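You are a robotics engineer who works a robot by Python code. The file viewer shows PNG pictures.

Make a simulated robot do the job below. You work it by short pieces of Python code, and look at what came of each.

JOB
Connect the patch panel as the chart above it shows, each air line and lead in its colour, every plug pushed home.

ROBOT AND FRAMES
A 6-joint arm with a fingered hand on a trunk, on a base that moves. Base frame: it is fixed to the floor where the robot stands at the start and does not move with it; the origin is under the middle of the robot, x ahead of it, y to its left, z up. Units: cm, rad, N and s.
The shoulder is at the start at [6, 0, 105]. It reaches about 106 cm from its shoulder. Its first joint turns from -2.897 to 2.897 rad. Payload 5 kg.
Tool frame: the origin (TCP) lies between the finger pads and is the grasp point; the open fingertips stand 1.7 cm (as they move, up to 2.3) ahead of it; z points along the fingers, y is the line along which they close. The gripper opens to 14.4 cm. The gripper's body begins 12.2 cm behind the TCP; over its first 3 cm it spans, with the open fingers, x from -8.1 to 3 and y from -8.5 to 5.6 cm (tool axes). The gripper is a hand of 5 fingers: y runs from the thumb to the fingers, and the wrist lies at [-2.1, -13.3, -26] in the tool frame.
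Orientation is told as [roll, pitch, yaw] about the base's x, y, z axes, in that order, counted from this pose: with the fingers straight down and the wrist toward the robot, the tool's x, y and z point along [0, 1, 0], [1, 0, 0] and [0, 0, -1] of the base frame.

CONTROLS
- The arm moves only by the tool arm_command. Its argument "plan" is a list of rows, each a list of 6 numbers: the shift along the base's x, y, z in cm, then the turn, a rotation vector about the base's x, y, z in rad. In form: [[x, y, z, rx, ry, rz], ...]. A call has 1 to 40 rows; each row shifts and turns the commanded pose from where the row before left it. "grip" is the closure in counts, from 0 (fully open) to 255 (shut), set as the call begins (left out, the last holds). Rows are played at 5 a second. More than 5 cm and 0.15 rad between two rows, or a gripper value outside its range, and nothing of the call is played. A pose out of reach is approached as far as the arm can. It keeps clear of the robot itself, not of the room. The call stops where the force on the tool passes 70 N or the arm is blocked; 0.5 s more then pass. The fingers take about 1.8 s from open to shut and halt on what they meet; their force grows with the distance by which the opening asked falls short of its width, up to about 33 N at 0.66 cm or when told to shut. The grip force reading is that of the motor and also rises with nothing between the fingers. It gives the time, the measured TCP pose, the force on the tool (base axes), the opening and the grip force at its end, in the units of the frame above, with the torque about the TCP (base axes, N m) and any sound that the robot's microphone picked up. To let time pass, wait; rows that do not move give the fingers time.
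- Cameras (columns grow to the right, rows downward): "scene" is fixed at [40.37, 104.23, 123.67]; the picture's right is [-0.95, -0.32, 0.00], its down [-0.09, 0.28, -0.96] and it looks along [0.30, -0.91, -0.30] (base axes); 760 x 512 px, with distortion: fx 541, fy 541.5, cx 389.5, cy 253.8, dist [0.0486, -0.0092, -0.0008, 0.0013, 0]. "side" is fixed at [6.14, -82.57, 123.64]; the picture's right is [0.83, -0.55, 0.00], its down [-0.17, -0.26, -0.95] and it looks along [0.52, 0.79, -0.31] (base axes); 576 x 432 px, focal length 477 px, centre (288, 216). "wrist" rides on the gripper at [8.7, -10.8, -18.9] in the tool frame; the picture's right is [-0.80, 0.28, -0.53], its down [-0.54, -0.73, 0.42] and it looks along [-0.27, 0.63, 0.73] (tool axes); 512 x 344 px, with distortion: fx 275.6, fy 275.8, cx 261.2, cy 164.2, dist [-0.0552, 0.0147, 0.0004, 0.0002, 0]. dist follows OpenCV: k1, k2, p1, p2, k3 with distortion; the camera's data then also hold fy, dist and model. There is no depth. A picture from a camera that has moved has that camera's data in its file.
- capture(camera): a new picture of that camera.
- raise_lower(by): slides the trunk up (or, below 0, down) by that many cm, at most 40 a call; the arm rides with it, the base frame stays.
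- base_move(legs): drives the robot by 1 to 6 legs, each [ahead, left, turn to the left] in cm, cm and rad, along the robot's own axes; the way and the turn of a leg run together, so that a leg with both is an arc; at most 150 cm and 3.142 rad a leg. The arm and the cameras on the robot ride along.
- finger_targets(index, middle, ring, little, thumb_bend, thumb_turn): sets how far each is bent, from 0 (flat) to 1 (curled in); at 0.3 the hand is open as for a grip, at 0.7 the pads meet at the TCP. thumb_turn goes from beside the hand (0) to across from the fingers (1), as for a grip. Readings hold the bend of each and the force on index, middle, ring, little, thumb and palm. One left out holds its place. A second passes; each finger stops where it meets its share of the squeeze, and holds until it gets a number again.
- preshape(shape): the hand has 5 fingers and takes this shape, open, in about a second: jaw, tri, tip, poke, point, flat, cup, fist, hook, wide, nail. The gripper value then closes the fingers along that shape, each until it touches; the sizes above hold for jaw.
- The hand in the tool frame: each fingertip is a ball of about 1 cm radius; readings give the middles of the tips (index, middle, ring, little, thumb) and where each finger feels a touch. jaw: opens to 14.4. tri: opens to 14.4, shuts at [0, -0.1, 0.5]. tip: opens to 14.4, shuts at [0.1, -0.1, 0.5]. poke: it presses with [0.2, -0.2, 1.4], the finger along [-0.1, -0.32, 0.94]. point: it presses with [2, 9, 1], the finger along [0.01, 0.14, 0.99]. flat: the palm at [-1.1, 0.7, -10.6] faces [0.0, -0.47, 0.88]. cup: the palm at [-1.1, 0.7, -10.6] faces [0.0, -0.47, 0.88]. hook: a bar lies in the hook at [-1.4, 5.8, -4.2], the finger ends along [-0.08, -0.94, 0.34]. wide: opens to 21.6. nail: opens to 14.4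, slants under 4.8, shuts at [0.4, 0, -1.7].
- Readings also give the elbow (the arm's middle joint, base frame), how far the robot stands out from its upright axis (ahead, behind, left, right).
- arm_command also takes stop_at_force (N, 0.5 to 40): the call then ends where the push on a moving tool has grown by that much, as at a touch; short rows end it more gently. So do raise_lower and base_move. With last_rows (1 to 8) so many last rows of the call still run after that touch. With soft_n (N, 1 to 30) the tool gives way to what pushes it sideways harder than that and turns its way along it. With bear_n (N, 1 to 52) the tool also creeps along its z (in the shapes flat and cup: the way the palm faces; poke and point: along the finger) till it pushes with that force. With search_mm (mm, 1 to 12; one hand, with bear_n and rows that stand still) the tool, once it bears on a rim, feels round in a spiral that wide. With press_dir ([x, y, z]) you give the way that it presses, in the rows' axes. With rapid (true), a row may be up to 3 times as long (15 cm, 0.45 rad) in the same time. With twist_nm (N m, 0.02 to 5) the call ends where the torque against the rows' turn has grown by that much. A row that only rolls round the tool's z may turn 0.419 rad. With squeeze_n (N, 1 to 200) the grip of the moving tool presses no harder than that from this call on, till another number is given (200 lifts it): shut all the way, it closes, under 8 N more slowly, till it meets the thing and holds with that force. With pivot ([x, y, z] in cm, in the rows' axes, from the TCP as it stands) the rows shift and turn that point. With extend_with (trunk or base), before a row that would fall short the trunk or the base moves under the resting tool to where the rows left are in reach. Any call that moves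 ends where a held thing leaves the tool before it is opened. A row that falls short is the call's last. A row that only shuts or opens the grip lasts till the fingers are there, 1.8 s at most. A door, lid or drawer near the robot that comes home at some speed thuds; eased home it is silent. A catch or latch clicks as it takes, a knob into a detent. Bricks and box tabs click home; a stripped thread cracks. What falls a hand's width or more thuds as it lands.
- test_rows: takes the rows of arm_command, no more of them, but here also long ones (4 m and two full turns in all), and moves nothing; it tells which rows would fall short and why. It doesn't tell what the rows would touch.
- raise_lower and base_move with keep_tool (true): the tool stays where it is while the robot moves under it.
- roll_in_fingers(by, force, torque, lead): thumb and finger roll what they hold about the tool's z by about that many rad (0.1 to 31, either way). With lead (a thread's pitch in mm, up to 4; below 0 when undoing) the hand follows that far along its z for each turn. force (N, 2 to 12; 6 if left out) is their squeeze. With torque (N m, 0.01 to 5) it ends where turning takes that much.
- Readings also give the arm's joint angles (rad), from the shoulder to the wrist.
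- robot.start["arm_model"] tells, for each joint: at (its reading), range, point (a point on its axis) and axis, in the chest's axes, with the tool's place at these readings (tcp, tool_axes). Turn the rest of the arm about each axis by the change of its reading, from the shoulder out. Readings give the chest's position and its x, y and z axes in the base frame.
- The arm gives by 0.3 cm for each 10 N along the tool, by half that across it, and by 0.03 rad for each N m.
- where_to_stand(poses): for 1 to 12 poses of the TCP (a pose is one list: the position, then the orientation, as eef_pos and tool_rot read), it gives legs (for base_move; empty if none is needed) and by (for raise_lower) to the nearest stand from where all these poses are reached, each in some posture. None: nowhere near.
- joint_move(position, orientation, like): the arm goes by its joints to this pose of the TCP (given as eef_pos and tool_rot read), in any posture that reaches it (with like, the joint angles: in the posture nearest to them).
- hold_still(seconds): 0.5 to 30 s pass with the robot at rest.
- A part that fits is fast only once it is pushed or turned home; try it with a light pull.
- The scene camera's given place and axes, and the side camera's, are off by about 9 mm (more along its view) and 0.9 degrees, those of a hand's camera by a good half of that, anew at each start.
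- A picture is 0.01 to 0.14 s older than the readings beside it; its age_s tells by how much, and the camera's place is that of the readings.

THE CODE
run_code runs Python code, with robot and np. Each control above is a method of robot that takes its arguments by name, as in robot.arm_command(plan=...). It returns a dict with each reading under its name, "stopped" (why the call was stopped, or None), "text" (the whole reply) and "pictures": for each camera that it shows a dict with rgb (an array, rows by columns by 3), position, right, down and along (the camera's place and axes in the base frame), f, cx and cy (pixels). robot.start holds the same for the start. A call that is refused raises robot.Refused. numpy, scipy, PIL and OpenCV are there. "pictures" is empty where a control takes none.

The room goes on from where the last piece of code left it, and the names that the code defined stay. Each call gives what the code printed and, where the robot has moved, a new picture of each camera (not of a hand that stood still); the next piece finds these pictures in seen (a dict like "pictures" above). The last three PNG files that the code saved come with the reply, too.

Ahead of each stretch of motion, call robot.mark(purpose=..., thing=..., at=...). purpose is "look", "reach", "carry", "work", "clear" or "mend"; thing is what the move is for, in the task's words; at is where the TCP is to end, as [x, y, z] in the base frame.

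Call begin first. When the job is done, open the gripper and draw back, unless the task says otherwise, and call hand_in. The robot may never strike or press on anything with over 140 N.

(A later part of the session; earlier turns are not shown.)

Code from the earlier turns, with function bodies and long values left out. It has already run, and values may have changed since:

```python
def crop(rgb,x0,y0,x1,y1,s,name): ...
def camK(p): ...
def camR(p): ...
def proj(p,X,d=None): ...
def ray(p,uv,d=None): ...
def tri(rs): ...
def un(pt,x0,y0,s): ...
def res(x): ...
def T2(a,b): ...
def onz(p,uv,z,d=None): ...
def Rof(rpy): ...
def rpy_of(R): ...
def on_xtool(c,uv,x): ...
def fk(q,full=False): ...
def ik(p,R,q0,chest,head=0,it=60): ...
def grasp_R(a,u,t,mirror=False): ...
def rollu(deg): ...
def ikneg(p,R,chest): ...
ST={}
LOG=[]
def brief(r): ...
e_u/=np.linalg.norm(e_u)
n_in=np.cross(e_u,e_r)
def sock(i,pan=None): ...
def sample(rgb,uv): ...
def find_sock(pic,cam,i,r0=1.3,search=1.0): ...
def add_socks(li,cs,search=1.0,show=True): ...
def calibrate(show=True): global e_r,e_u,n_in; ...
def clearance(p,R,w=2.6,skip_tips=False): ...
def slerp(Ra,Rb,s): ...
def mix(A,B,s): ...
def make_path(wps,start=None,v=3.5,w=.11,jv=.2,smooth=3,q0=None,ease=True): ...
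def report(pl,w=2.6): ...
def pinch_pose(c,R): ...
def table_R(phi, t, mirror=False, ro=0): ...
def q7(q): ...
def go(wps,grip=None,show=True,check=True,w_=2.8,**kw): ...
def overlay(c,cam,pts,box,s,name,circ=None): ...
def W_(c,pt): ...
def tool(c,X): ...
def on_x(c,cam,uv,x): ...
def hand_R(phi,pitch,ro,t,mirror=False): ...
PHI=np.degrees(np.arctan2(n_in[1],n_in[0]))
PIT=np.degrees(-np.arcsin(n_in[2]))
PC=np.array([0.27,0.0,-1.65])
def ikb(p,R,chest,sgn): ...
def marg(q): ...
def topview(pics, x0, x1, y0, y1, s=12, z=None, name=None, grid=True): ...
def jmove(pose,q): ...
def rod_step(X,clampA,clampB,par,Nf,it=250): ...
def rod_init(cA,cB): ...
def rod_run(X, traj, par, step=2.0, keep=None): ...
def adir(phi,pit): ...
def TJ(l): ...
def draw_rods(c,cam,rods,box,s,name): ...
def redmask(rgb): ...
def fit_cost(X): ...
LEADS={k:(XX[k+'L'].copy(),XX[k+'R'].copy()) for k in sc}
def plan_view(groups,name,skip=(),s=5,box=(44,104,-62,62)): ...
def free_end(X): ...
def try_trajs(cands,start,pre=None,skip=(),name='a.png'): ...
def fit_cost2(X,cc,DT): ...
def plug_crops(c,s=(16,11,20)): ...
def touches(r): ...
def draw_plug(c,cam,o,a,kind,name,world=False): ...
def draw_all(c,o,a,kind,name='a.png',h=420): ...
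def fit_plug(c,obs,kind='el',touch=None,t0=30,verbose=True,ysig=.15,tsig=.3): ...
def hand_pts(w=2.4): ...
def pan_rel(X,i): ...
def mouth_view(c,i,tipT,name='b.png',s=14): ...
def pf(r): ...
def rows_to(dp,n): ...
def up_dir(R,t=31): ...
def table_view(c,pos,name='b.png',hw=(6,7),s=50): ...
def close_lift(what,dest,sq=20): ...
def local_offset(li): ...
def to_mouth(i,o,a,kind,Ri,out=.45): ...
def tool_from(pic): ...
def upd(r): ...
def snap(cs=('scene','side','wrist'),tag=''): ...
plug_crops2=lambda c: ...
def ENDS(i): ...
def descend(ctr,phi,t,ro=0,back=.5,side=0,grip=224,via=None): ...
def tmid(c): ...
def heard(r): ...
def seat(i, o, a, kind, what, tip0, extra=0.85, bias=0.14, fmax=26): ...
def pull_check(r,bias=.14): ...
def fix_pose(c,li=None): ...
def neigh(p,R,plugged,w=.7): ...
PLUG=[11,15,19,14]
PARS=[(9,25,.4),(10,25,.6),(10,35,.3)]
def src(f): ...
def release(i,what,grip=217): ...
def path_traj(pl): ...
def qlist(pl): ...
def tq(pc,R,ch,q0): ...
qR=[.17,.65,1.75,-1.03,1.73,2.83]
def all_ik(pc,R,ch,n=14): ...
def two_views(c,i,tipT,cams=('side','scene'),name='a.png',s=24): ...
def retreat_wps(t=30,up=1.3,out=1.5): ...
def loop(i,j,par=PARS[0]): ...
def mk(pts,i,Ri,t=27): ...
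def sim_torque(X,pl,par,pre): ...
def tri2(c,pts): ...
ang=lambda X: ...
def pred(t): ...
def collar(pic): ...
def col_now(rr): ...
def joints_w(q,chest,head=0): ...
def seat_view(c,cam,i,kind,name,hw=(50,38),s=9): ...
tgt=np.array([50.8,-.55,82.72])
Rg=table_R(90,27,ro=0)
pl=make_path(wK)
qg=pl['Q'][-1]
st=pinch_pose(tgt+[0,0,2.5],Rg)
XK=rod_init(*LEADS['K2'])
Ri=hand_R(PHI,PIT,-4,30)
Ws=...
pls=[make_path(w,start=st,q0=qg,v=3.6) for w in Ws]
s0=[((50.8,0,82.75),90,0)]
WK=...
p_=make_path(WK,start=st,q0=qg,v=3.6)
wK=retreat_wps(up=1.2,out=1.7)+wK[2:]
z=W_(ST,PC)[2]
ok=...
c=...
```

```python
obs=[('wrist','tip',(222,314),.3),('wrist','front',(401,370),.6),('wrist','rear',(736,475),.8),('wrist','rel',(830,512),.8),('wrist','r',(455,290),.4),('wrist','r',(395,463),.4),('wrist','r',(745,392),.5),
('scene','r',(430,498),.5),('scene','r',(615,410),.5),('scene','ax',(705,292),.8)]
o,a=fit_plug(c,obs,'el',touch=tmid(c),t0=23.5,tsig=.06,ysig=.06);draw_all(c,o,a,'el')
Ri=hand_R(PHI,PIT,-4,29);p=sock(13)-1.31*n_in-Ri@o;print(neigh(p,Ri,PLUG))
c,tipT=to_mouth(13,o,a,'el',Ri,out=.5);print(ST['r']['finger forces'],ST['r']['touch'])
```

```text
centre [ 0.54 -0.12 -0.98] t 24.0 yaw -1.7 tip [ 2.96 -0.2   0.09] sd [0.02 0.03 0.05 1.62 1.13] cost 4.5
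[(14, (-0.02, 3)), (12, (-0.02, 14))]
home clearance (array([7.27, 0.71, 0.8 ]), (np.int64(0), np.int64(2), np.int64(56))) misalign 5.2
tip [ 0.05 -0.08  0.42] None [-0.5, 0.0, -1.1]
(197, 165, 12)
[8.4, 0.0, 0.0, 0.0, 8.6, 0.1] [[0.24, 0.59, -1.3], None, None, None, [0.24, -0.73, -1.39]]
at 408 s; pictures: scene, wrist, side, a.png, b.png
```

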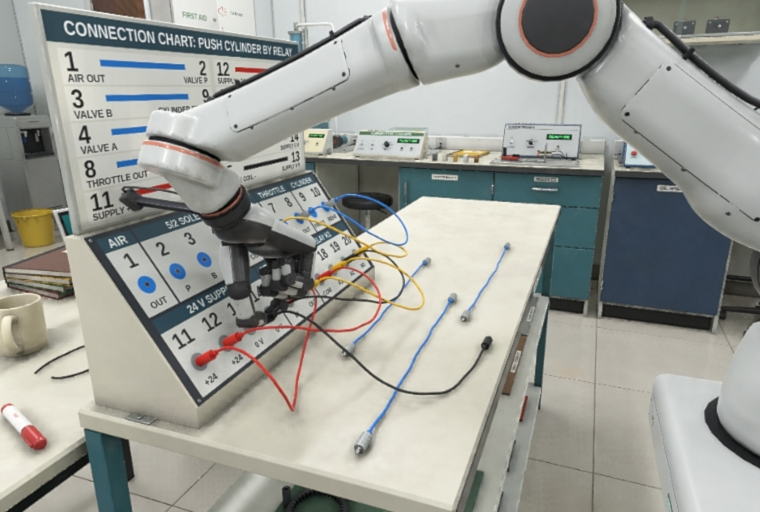

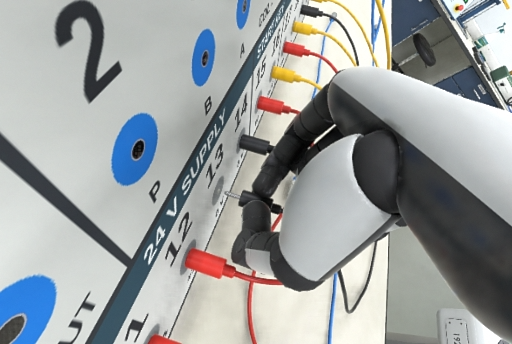

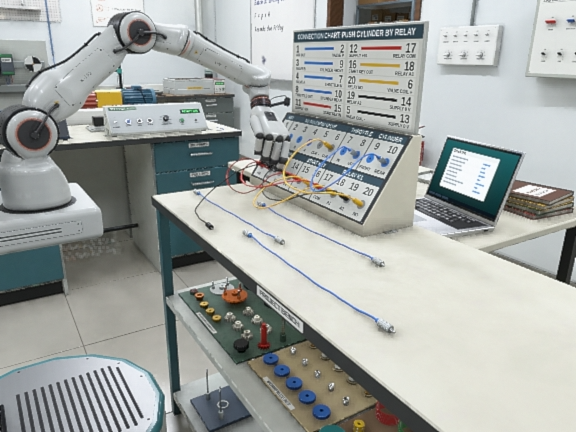

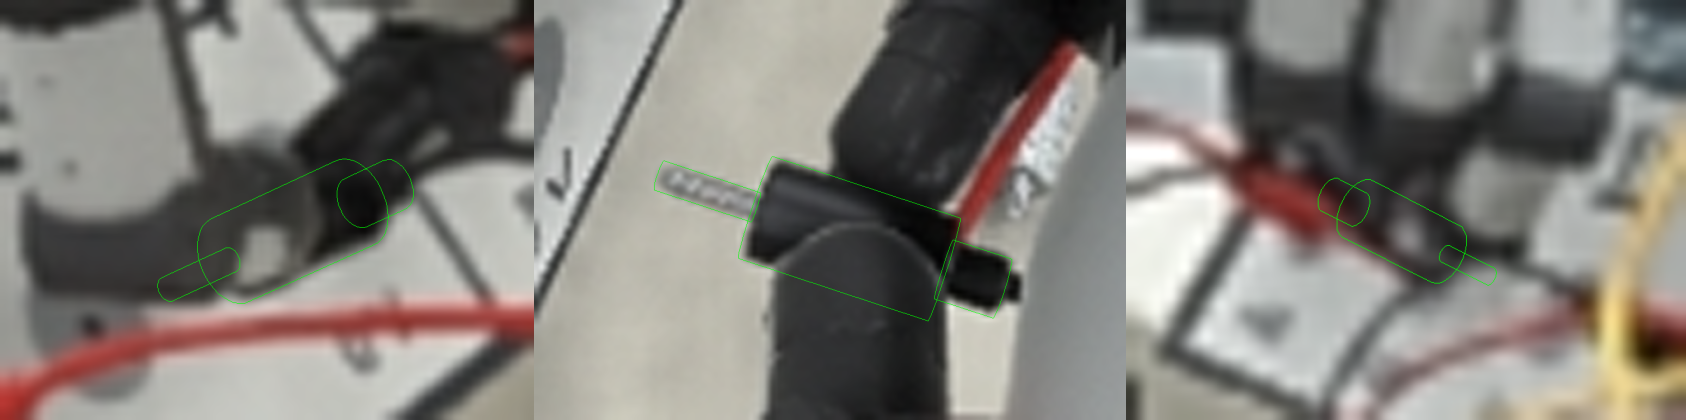

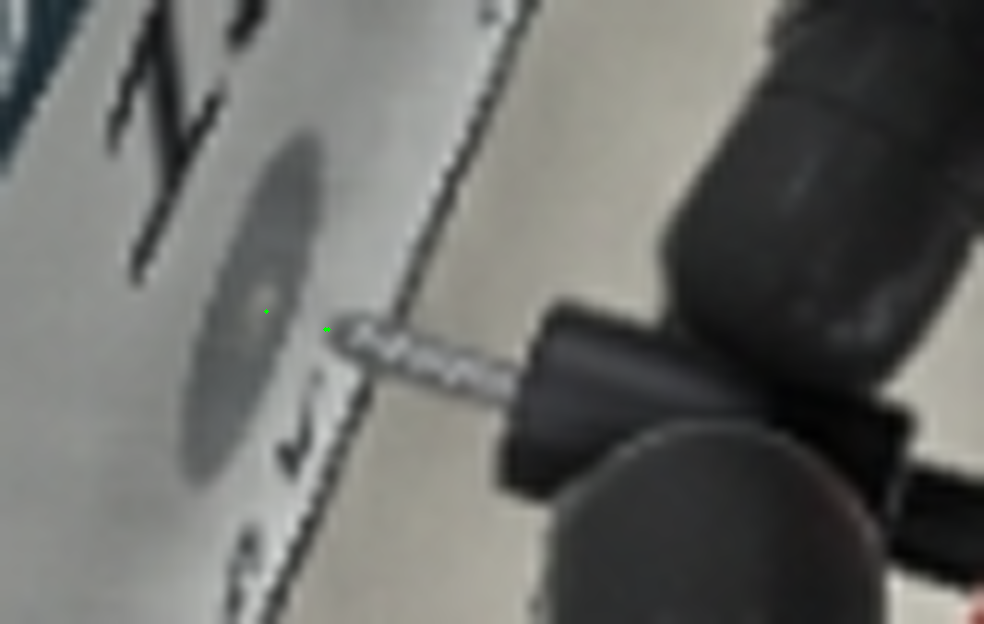

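```python
ok,r=seat(13,o,a,'el',"black lead",[0,0,.52],bias=.1)
if ok:r=pull_check(r,.1)
print(r['finger forces'],r['width'])
c=snap();mouth_view(c,13,tipT,s=12)
topview([(c['side'],'side'),(c['scene'],'scene')],46,66,6,42,s=22,z=82.72,name='a.png');
```

```text
entered: tip [-0.1   0.1  -0.43] F [-0.25  0.65  2.91] None
t 412.4 p [83.37, 41.5, 88.33] rot [-0.105, 0.055, -1.646] F [-16.7, -0.3, 12.5] w 0.43 ff [33.3, 0.1, 0.0, 0.1, 32.6, 0.0] stop None
   > mean force: [-16.52, -0.68, 12.88]
   > touch: [[0.29, 0.61, -1.03], -, -, -, [0.27, -0.76, -1.16]]
   > joints allow a turn about the tool's z of: [0.524, -1.396]
   > heard: snap
centre [0.04 0.06 0.98] F [ 1.09  1.08 20.9 ]
pull [-0.36  1.19 -2.69] []
[30.5, 0.1, 0.0, 0.0, 31.8, 0.0] 0.36
(197, 165, 12)
at 414 s; pictures: scene, wrist, side, b.png, a.png
```

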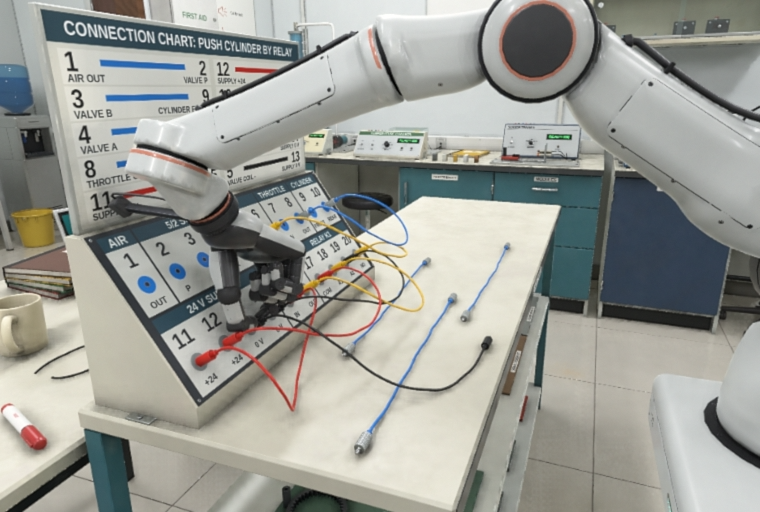

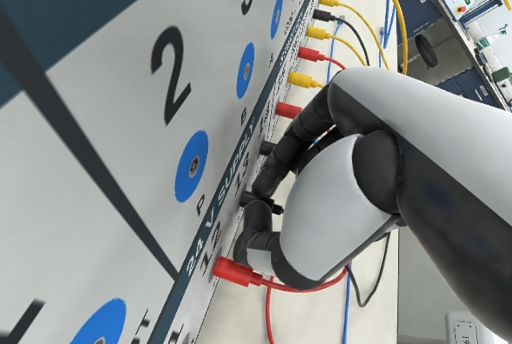

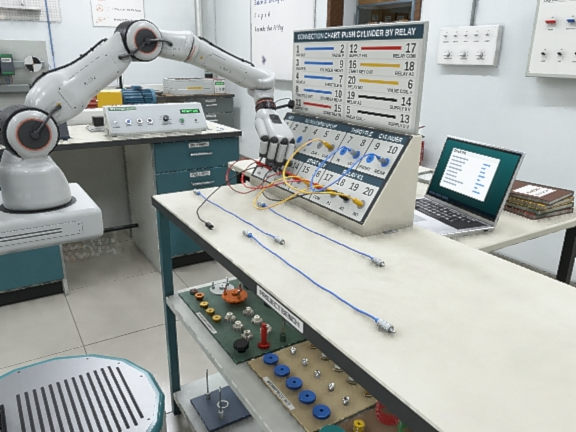

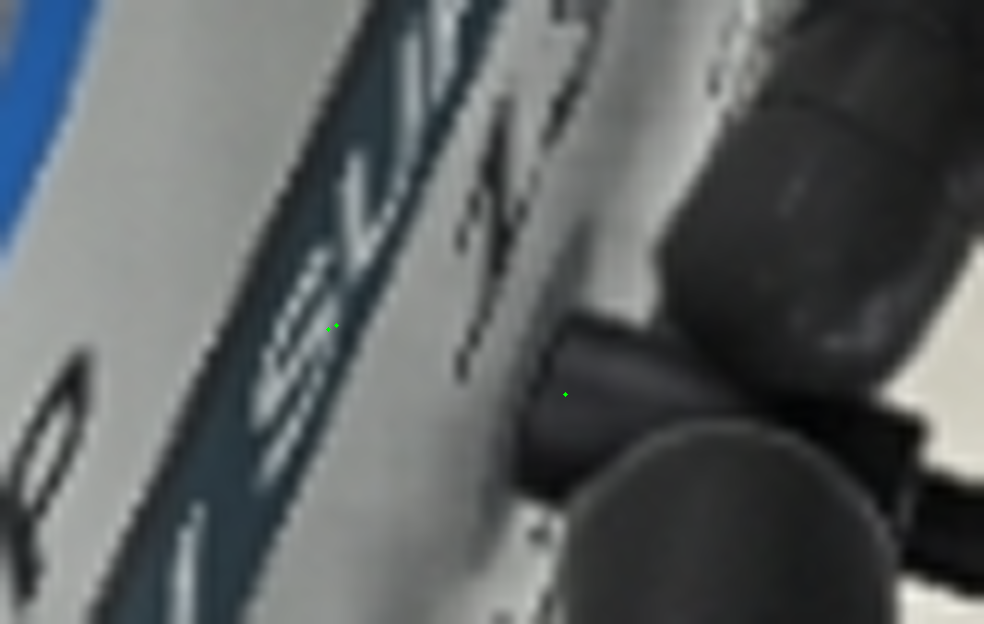

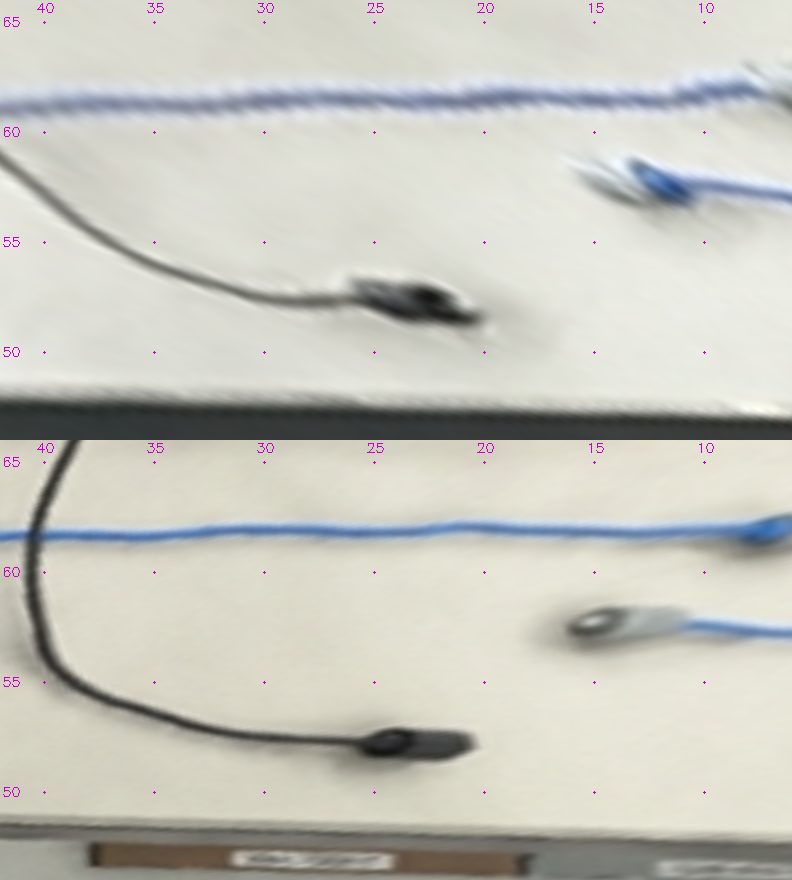

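```python
PLUG.append(13)
for z in (106,101):
  for t_,ro in ((27,0),(26,1),(25,2)):print(z,t_,ro,tq([52.25,23.7,83.1],table_R(-93,t_,ro=ro),[ST['chest'][0],ST['chest'][1],z],qR))
```

```text
106 27 0 (array([ 0.18,  0.56,  1.93, -0.94,  1.6 ,  2.97]), np.float64(0.0))
106 26 1 (array([ 0.19,  0.57,  1.91, -0.94,  1.62,  2.94]), np.float64(0.0))
106 25 2 (array([ 0.19,  0.58,  1.9 , -0.94,  1.64,  2.9 ]), np.float64(0.0))
101 27 0 (array([ 0.18,  0.46,  1.93, -0.98,  1.72,  2.87]), np.float64(0.0))
101 26 1 (array([ 0.19,  0.47,  1.91, -0.98,  1.74,  2.84]), np.float64(0.0))
101 25 2 (array([ 0.19,  0.48,  1.9 , -0.98,  1.76,  2.81]), np.float64(0.0))
at 414 s; pictures: none, as the robot has not moved
```

```python
tgt=np.array([52.25,23.7,82.72]);Rg=table_R(-93,26,ro=1)
robot.mark(purpose="clear",thing="black lead",at=[float(x) for x in ST['p']-3*n_in+e_u])
r=upd(robot.arm_command(plan=[[0]*6],grip=230));print(r['width'],r['finger forces'],r['force'],r.get('touch'))
u=up_dir(ST['R'],30)
r=upd(robot.arm_command(plan=[[*(-.5*n_in),0,0,0],[*(-.9*n_in+.1*u),0,0,0],[*(-1.2*n_in+.5*u),0,0,0]],stop_at_force=6));print(r['width'],r['finger forces'],r['force'],r['stopped'])
if not r['stopped']:
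    robot.mark(purpose="reach",thing="black lead",at=[float(x) for x in pinch_pose(tgt+[0,0,.4],Rg)[0]])
    pc=W_(ST,PC)
    wps=[pinch_pose(pc+3*u-3*n_in,ST['R']),pinch_pose([66,32,99],hand_R(-40,22,0,27)),pinch_pose(tgt+[0,0,7],Rg),pinch_pose(tgt+[0,0,1.6],Rg)]
    r=go(wps,grip=221,w_=2)
    c=snap();table_view(c,tgt)
```

```text
1.52 [2.8, 0.0, 0.1, 0.1, 3.4, 0.1] [3.0, 0.3, 2.8] [[0.04, 5.12, -1.99], None, None, None, [-0.61, -5.46, -1.7]]
1.46 [0.1, 0.0, 0.0, 0.0, 0.0, 0.1] [0.3, 0.2, -0.4] None
rows 18 ikerr 0.0001 clear(table,panel,chart) [1.32 3.24 2.44] 
 qmin [-0.12  0.37  1.19 -1.13  1.65  1.31] qmax [ 0.18  0.76  1.91 -0.95  1.85  2.91] end [ 0.18  0.55  1.91 -0.95  1.65  2.91]
test: every row is in reach
fingertips at the last pose, as now bent (base frame): [[50.3, 23.6, 84.2], [53.0, 27.2, 88.2], [53.5, 29.9, 88.2], [53.7, 31.7, 88.3], [54.0, 23.6, 84.3]]
t 421.4 p [52.04, 23.2, 82.58] rot [0.453, -0.019, 3.086] F [-0.7, 0.0, 0.6] w 1.75 ff [0.1, 0.0, 0.1, 0.0, 0.1, 0.0] stop None
   > joints allow a turn about the tool's z of: [0.175, -1.92]
   miss [-0.03  0.04 -0.11] [ 0.16  0.22 -0.27] q [ 0.19  0.55  1.91 -0.94  1.65  2.91]
at 421 s; pictures: scene, wrist, side, b.png
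```

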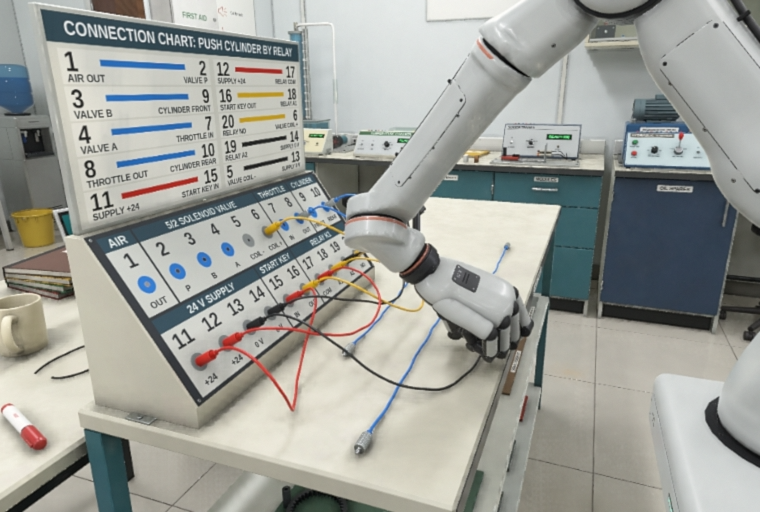

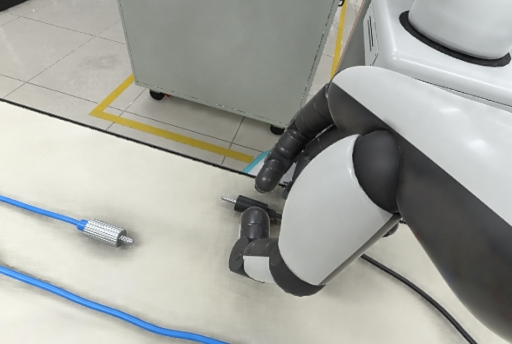

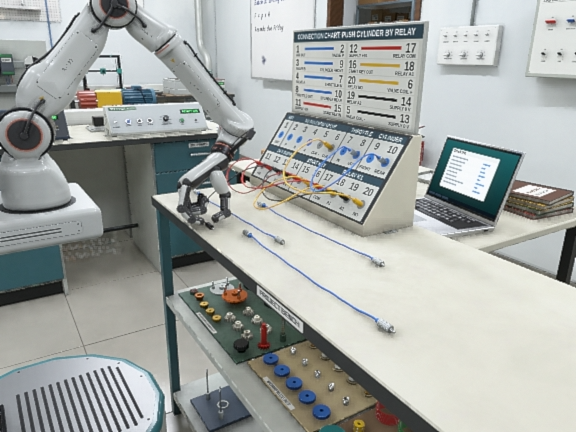

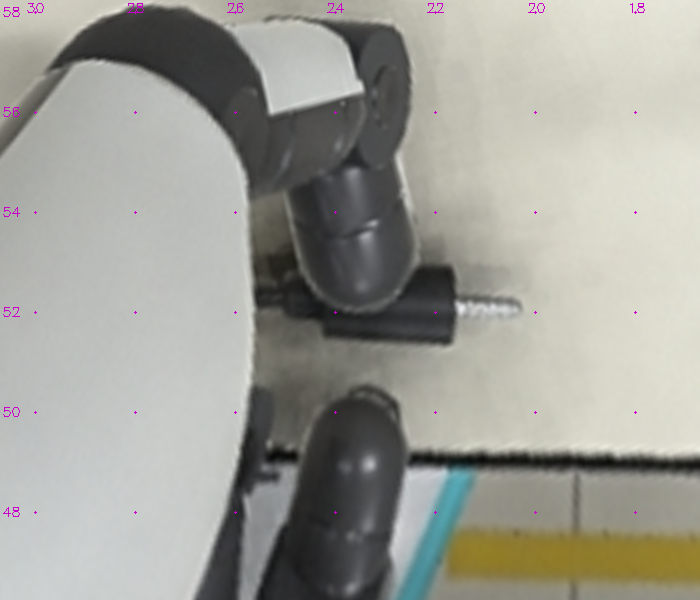

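```python
ST['p'][2]+=.06
r=descend([52.14,22.9],-92.5,26.3,ro=.5,back=.55,grip=None)
z=W_(ST,PC)[2];ok=False
if z<83.35:
    ok=close_lift("black lead",sock(5));print(ok)
if ok:
    Ri=hand_R(PHI,PIT,41,28)
    W1=mk([((55,23,93),(-80,5,3)),((67,25,106),(-38,20,20)),((80,29,108),(-6,32,38))],5,Ri,27)
    r=go(W1,v=3.3,w_=1)
    c=snap();add_socks(len(LOG)-1,['wrist']);fix_pose(c);plug_crops(c)
```

```text
down [-0.14 -0.14 -0.18] [0.5, 0.0, -0.3] [0.0, 0.0, 0.0, 0.1, 0.0, 0.1] None
bear [52.13 23.34 83.06] [-0.4, 0.5, 2.9] [0.8, 0.0, 0.1, 0.1, 2.2, 0.0] [[-0.15, 1.21, -0.68], None, None, None, [-0.28, -2.05, -0.83]]
shut 0.89 [3.1, 0.0, 0.0, 0.0, 4.6, 0.0] [[0.32, 0.6, -1.42], None, None, None, [0.08, -1.16, -1.23]] [52.12 23.34 83.03]
lift 0.72 [6.4, 0.1, 0.1, 0.0, 6.4, 0.0] [[0.29, 0.6, -1.43], None, None, None, [0.28, -0.72, -1.55]] None
True
rows 21 ikerr 0.0000 clear(table,panel,chart) [2.12 3.98 4.28] 
 qmin [-0.14  0.4   1.33 -1.79  1.61  1.28] qmax [ 0.19  0.72  1.93 -0.96  2.06  2.91] end [-0.14  0.72  1.33 -1.79  1.61  1.29]
test: every row is in reach
fingertips at the last pose, as now bent (base frame): [[88.0, 29.5, 102.1], [85.9, 34.1, 107.1], [83.6, 34.2, 108.3], [82.0, 34.3, 109.1], [86.8, 31.7, 100.8]]
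t 430.5 p [87.01, 29.37, 100.17] rot [-0.269, -0.567, -1.128] F [1.1, -0.3, -0.1] w 0.42 ff [13.7, 0.1, 0.1, 0.0, 13.7, 0.0] stop None
   > touch: [[0.31, 0.59, -1.33], -, -, -, [0.47, -0.65, -1.42]]
   > joints allow a turn about the tool's z of: [0.873, -2.618]
   miss [ 0.17  0.1  -0.07] [-0.1   0.19  0.16] q [-0.14  0.72  1.32 -1.79  1.62  1.28]
99 wrist 3:(-0.12,0.19,r1.25) 4:(-0.23,0.21,r1.24) 5:(-0.37,0.24,r1.25)
pose fix [-0.03 -0.11  0.11] [ 0.    0.   -0.05] cost 1.5 n 3
{'scene': (238, 206, 16), 'wrist': (204, 164, 11), 'side': (289, 123, 20)}
at 431 s; pictures: scene, wrist, side, a.png, b.png, c.png
```

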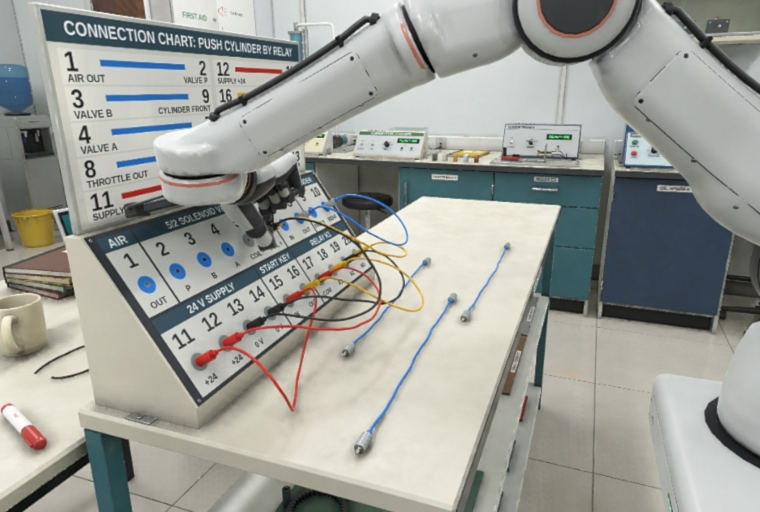

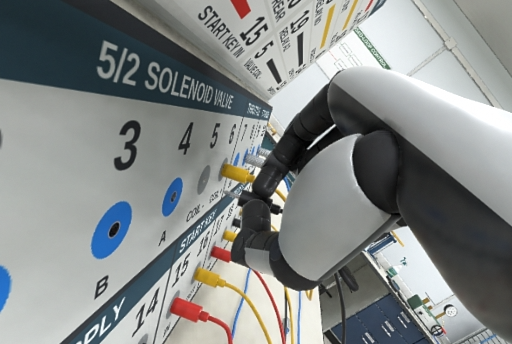

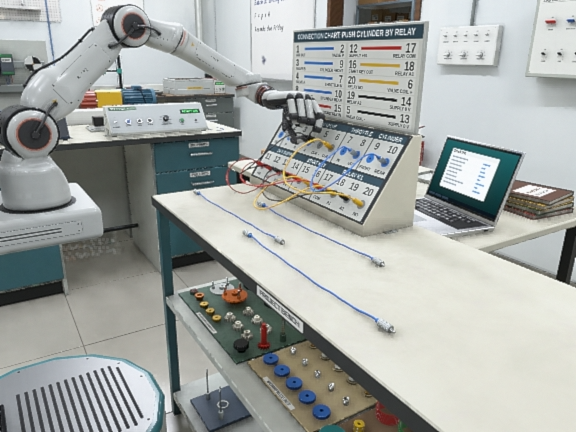

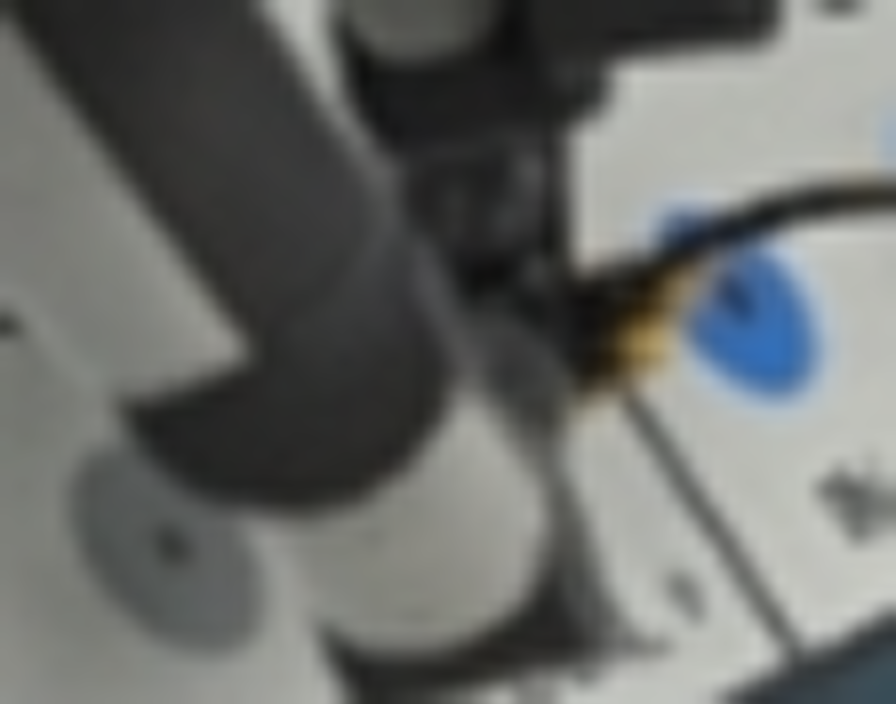

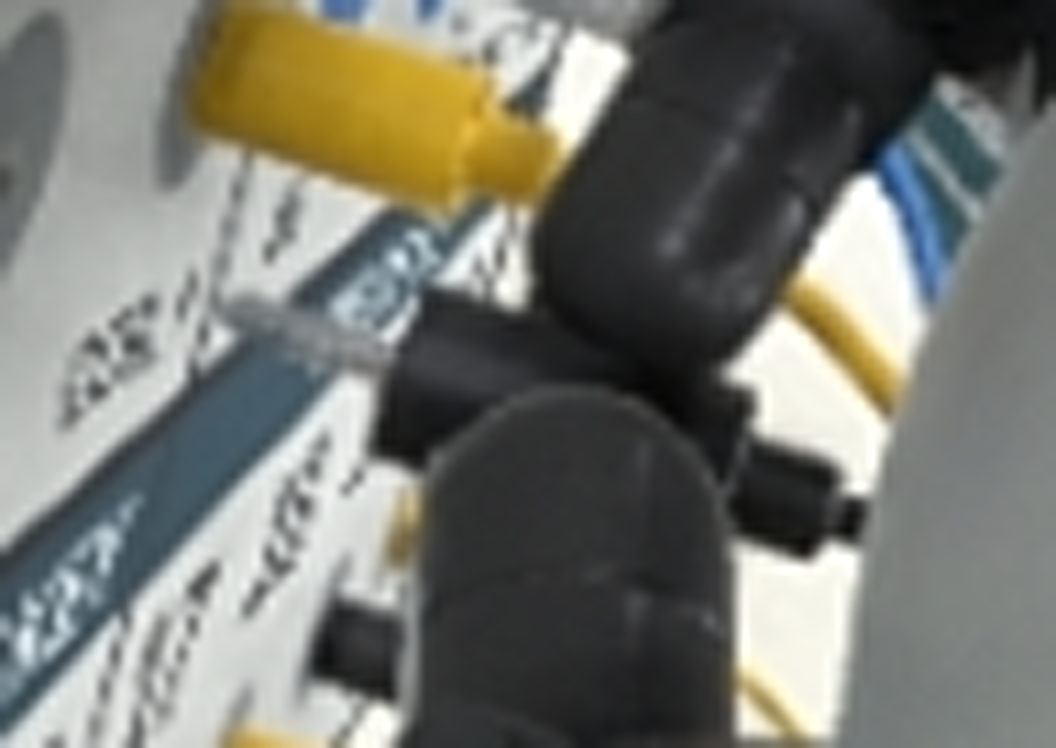

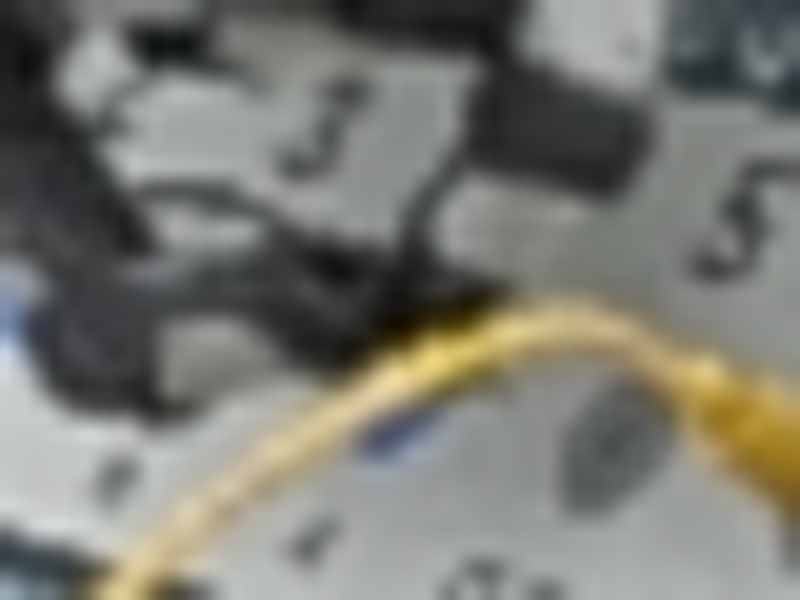

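```python
obs=[('wrist','tip',(215,306),.4),('wrist','front',(397,366),.6),('wrist','rear',(733,474),.8),('wrist','rel',(825,512),.8),('wrist','r',(450,291),.4),('wrist','r',(390,460),.4),('wrist','r',(742,388),.5),
('scene','ax',(670,265),.8),('scene','ax',(605,303),.8),('side','ax',(315,255),.7),('side','ax',(265,220),.8)]
o,a=fit_plug(c,obs,'el',touch=tmid(c),t0=23,tsig=.04,ysig=.04);draw_all(c,o,a,'el')
c,tipT=to_mouth(5,o,a,'el',hand_R(PHI,PIT,41,27.5),out=.5);print(ST['r']['finger forces'])
```

```text
centre [ 0.56 -0.08 -0.91] t 23.4 yaw -1.4 tip [ 2.99 -0.15  0.15] sd [0.04 0.06 0.09 1.83 1.24] cost 4.4
home clearance (array([15.03,  0.52,  1.18]), (np.int64(12), np.int64(56), np.int64(56))) misalign 4.2
tip [0.03 0.11 0.44] None [0.2, 0.2, 0.2]
(197, 165, 12)
[8.1, 0.0, 0.0, 0.1, 7.9, 0.0]
at 432 s; pictures: scene, wrist, side, a.png, b.png
```

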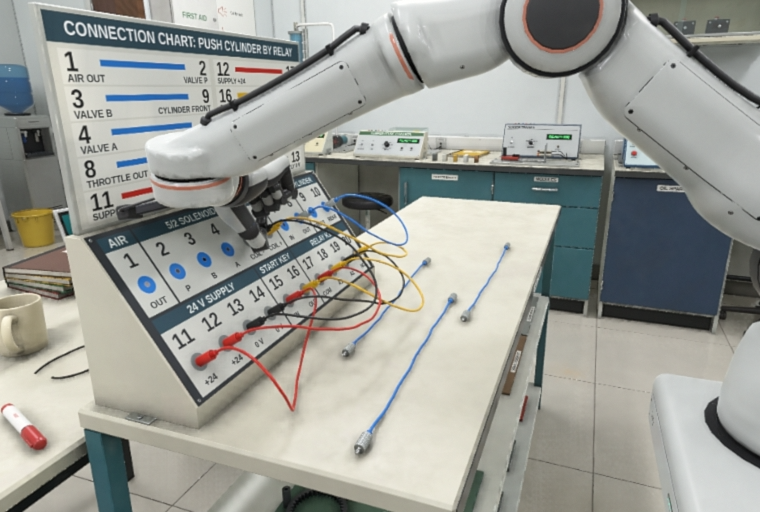

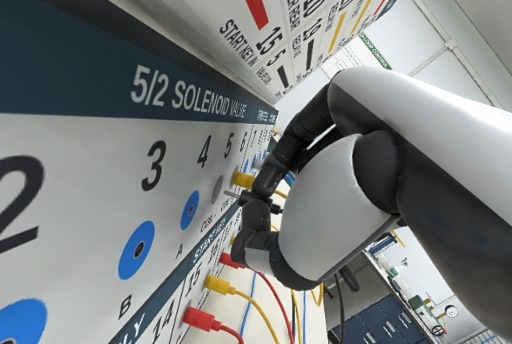

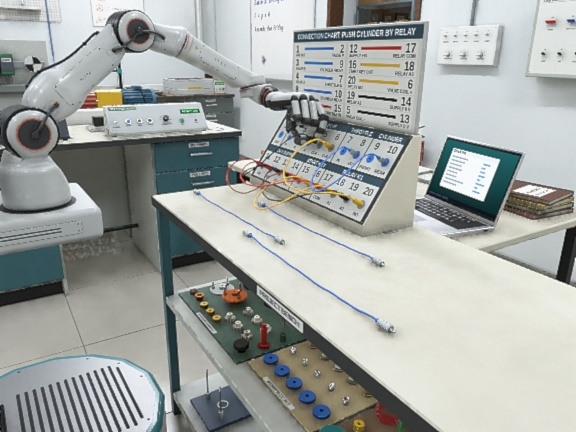

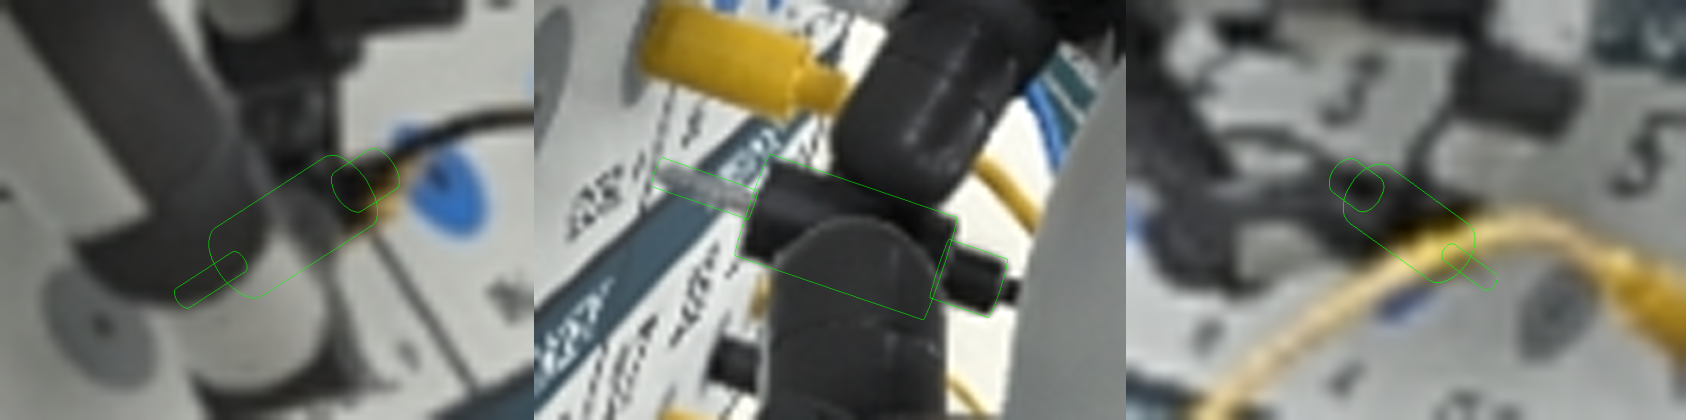

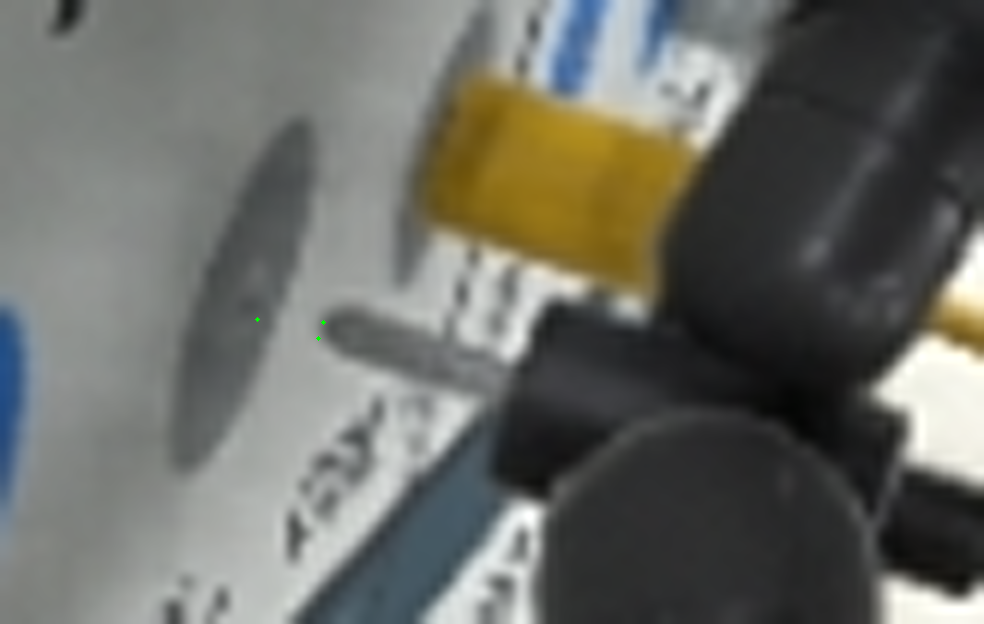

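```python
ok,r=seat(5,o,a,'el',"black lead",[0,0,.55])
if ok:r=pull_check(r)
print(r['finger forces'],r['width'])
c=snap();mouth_view(c,5,tipT,s=12)
topview([(c['side'],'side'),(c['scene'],'scene')],47,84,-40,60,s=10,z=82.6,name='a.png');
```

```text
entered: tip [-0.05  0.12 -0.3 ] F [-0.68 -0.94  0.46] None
t 435.9 p [90.3, 29.45, 98.7] rot [-0.264, -0.568, -1.138] F [-14.9, -0.9, 9.4] w 0.42 ff [31.3, 0.0, 0.0, 0.0, 29.5, 0.0] stop None
   > mean force: [-15.31, -0.53, 10.42]
   > touch: [[0.35, 0.63, -1.03], -, -, -, [0.29, -0.63, -1.07]]
   > joints allow a turn about the tool's z of: [0.524, -2.443]
   > heard: snap
centre [ 0.   -0.01  0.91] F [ 0.91 -0.24 18.5 ]
pull [ 0.73  0.91 -0.68] []
[23.4, 0.0, 0.0, 0.0, 21.2, 0.0] 0.36
(197, 165, 12)
at 438 s; pictures: scene, wrist, side, b.png, a.png
```

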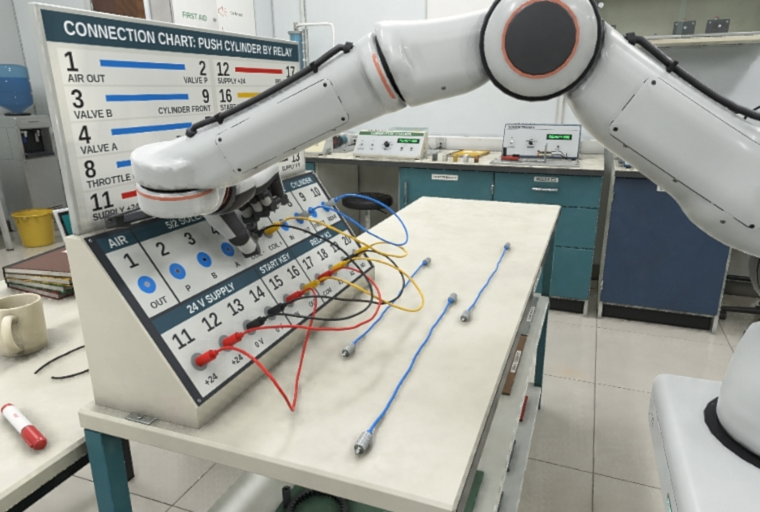

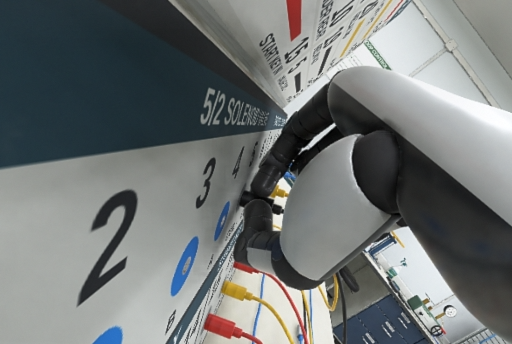

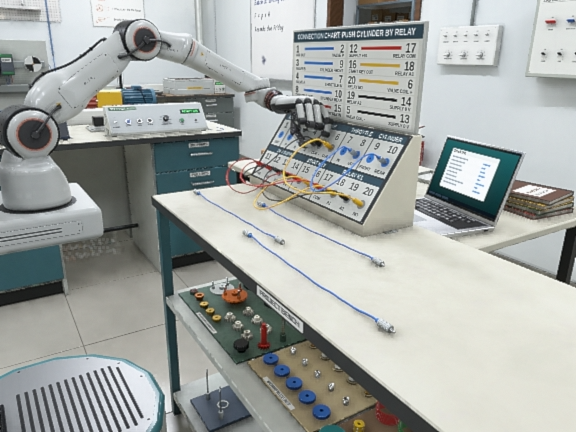

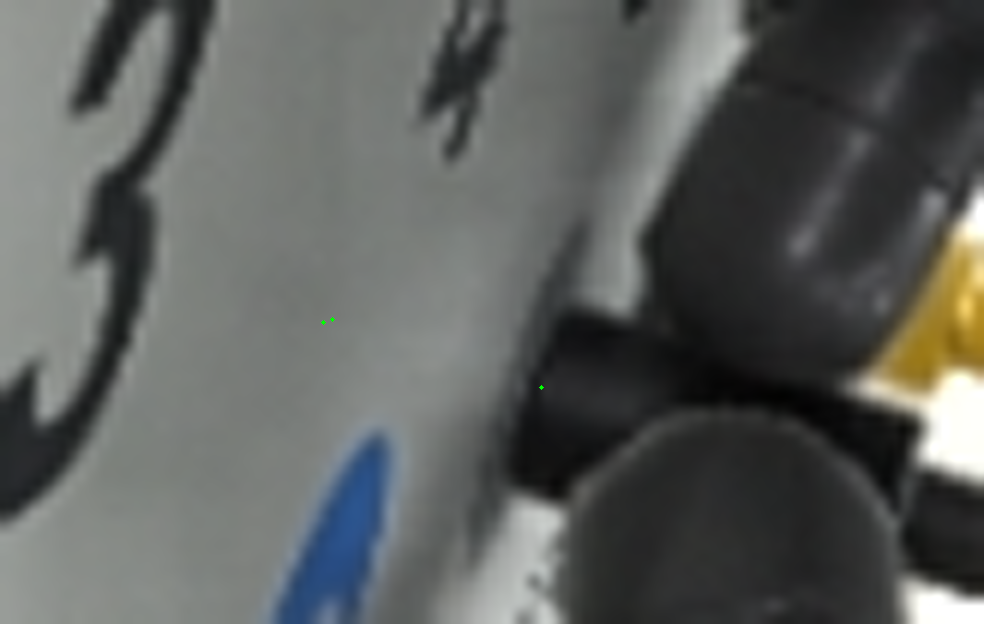

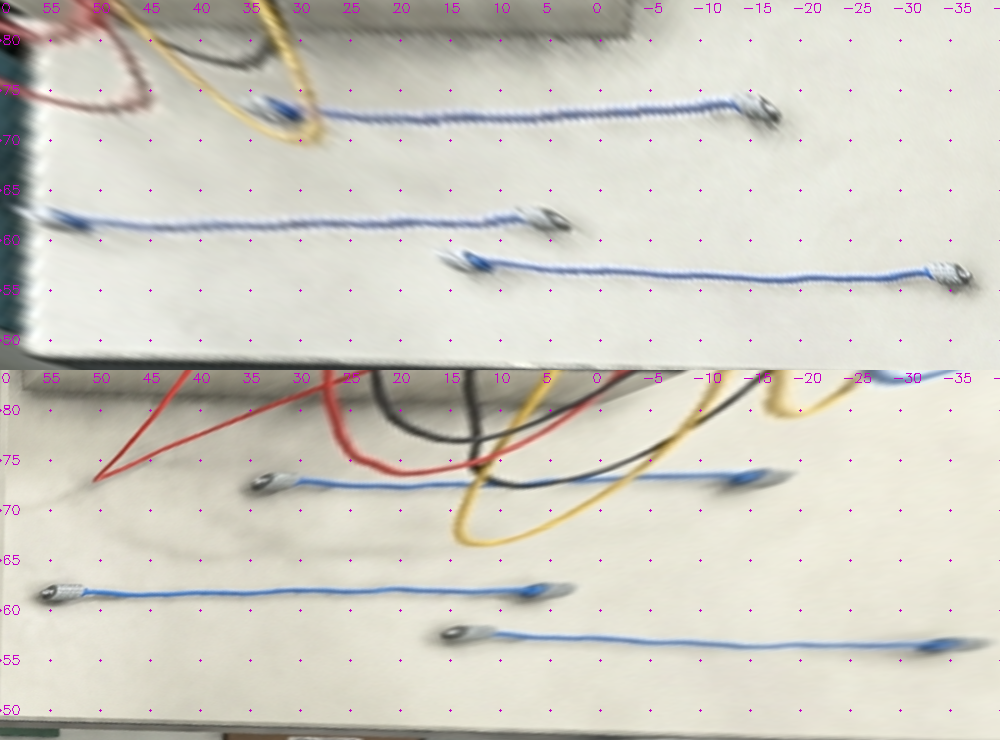

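```python
PLUG.append(5)
PARS[:]=[(9.5,25,.5),(10.5,15,.7),(9,40,.35)]
tgt=np.array([62.0,5.85,82.72]);Rg=table_R(-90,27,ro=0)
wB=retreat_wps(t=27.5,up=1.1,out=1.8)+[pinch_pose([74,24,109],hand_R(-25,25,20,28)),pinch_pose([63,10,99],hand_R(-75,10,5,27)),pinch_pose(tgt+[0,0,7],Rg),pinch_pose(tgt+[0,0,1.6],Rg)]
pl=make_path(wB);report(pl,2);qg=pl['Q'][-1];st=pinch_pose(tgt+[0,0,2.5],Rg)
X3=rod_init(LEADS['B3'][1],LEADS['B3'][0]);Ri=hand_R(PHI,PIT,41,27.5)
Ws=[mk([((61,8,96),(-85,-8,0)),((63,19,114),(-62,-10,8)),((74,38,116),(-22,15,28)),((82,45.5,108),(-5,32,39))],2,Ri),
    mk([((61,6,96),(-85,-8,0)),((63,14,116),(-65,-15,8)),((73,34,121),(-28,8,25)),((82,45.5,109),(-5,32,39))],2,Ri),
    mk([((60,6,96),(-85,-8,0)),((60,12,116),(-70,-15,8)),((68,32,124),(-35,0,22)),((81,45,110),(-7,30,39))],2,Ri)]
pls=[make_path(w,start=st,q0=qg,v=3.6) for w in Ws]
for p_ in pls:report(p_,1)
s0=[((62,5.3,82.75),-90,0)]
try_trajs([s0+path_traj(p_)+ENDS(2)[1:] for p_ in pls],X3,skip=('Y2','R2','Y1','B2','K2','B3'))
for pos,phi in (([62,53],80),([62,53],60),([63,50],70)):print(pos,phi,[all_ik([*pos,83.1],table_R(phi,27,ro=-3),[x,45.2,106],10) for x in (10.7,6)])
```

```text
rows 23 ikerr 0.0001 clear(table,panel,chart) [1.32 0.32 1.08] 
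 qmin [-0.17  0.51  1.17 -1.79  1.63  1.19] qmax [ 0.42  0.84  1.41 -1.16  2.04  2.58] end [ 0.42  0.84  1.38 -1.16  1.76  2.58]
rows 24 ikerr 0.0000 clear(table,panel,chart) [2.22 4.02 5.74] 
 qmin [-0.38  0.29  1.07 -1.85  1.77  1.09] qmax [ 0.42  0.87  1.64 -1.17  2.24  2.58] end [-0.38  0.87  1.07 -1.84  1.95  1.09]
rows 25 ikerr 0.0000 clear(table,panel,chart) [2.22 4.02 5.74] 
 qmin [-0.38  0.29  1.07 -1.89  1.77  1.09] qmax [ 0.42  0.87  1.6  -1.17  2.27  2.57] end [-0.38  0.87  1.07 -1.84  1.95  1.09]
rows 26 ikerr 0.0000 clear(table,panel,chart) [2.22 4.02 5.74] 
 qmin [-0.38  0.21  1.07 -1.93  1.77  1.09] qmax [ 0.42  0.87  1.62 -1.17  2.33  2.58] end [-0.38  0.87  1.07 -1.84  1.95  1.09]
[ 61.23  53.18  82.7  109.29] [ 61.31  53.42  82.78 108.43] [ 61.27  53.08  82.68 108.53] 
[ 61.41  48.37  82.7  122.54] [ 61.45  48.76  82.78 116.4 ] [ 61.44  48.33  82.68 119.85] 
[ 61.01  46.57  82.7  124.25] [ 61.15  46.97  82.78 120.19] [ 60.93  46.34  82.68 126.53] 
[62, 53] 80 [[array([ 0.1 ,  0.19,  2.52,  2.07,  0.47, -1.98]), array([ 0.1 ,  0.19,  2.52, -0.84, -0.47,  1.39])], [array([ 0.09,  0.28,  2.39, -0.93, -0.43,  1.49]), array([ 0.09,  0.28,  2.39,  2.  ,  0.43, -1.87])]]
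[62, 53] 60 [[], [array([-0.07,  0.22,  2.47,  0.15, -0.33,  0.79])]]
[63, 50] 70 [[array([ 0.11,  0.18,  2.54, -0.58, -0.41,  1.25]), array([ 0.11,  0.18,  2.54,  2.35,  0.41, -2.1 ])], [array([ 0.1 ,  0.26,  2.4 , -0.65, -0.37,  1.31]), array([ 0.1 ,  0.26,  2.4 ,  2.3 ,  0.37, -2.01])]]
at 438 s; pictures: a.png
```

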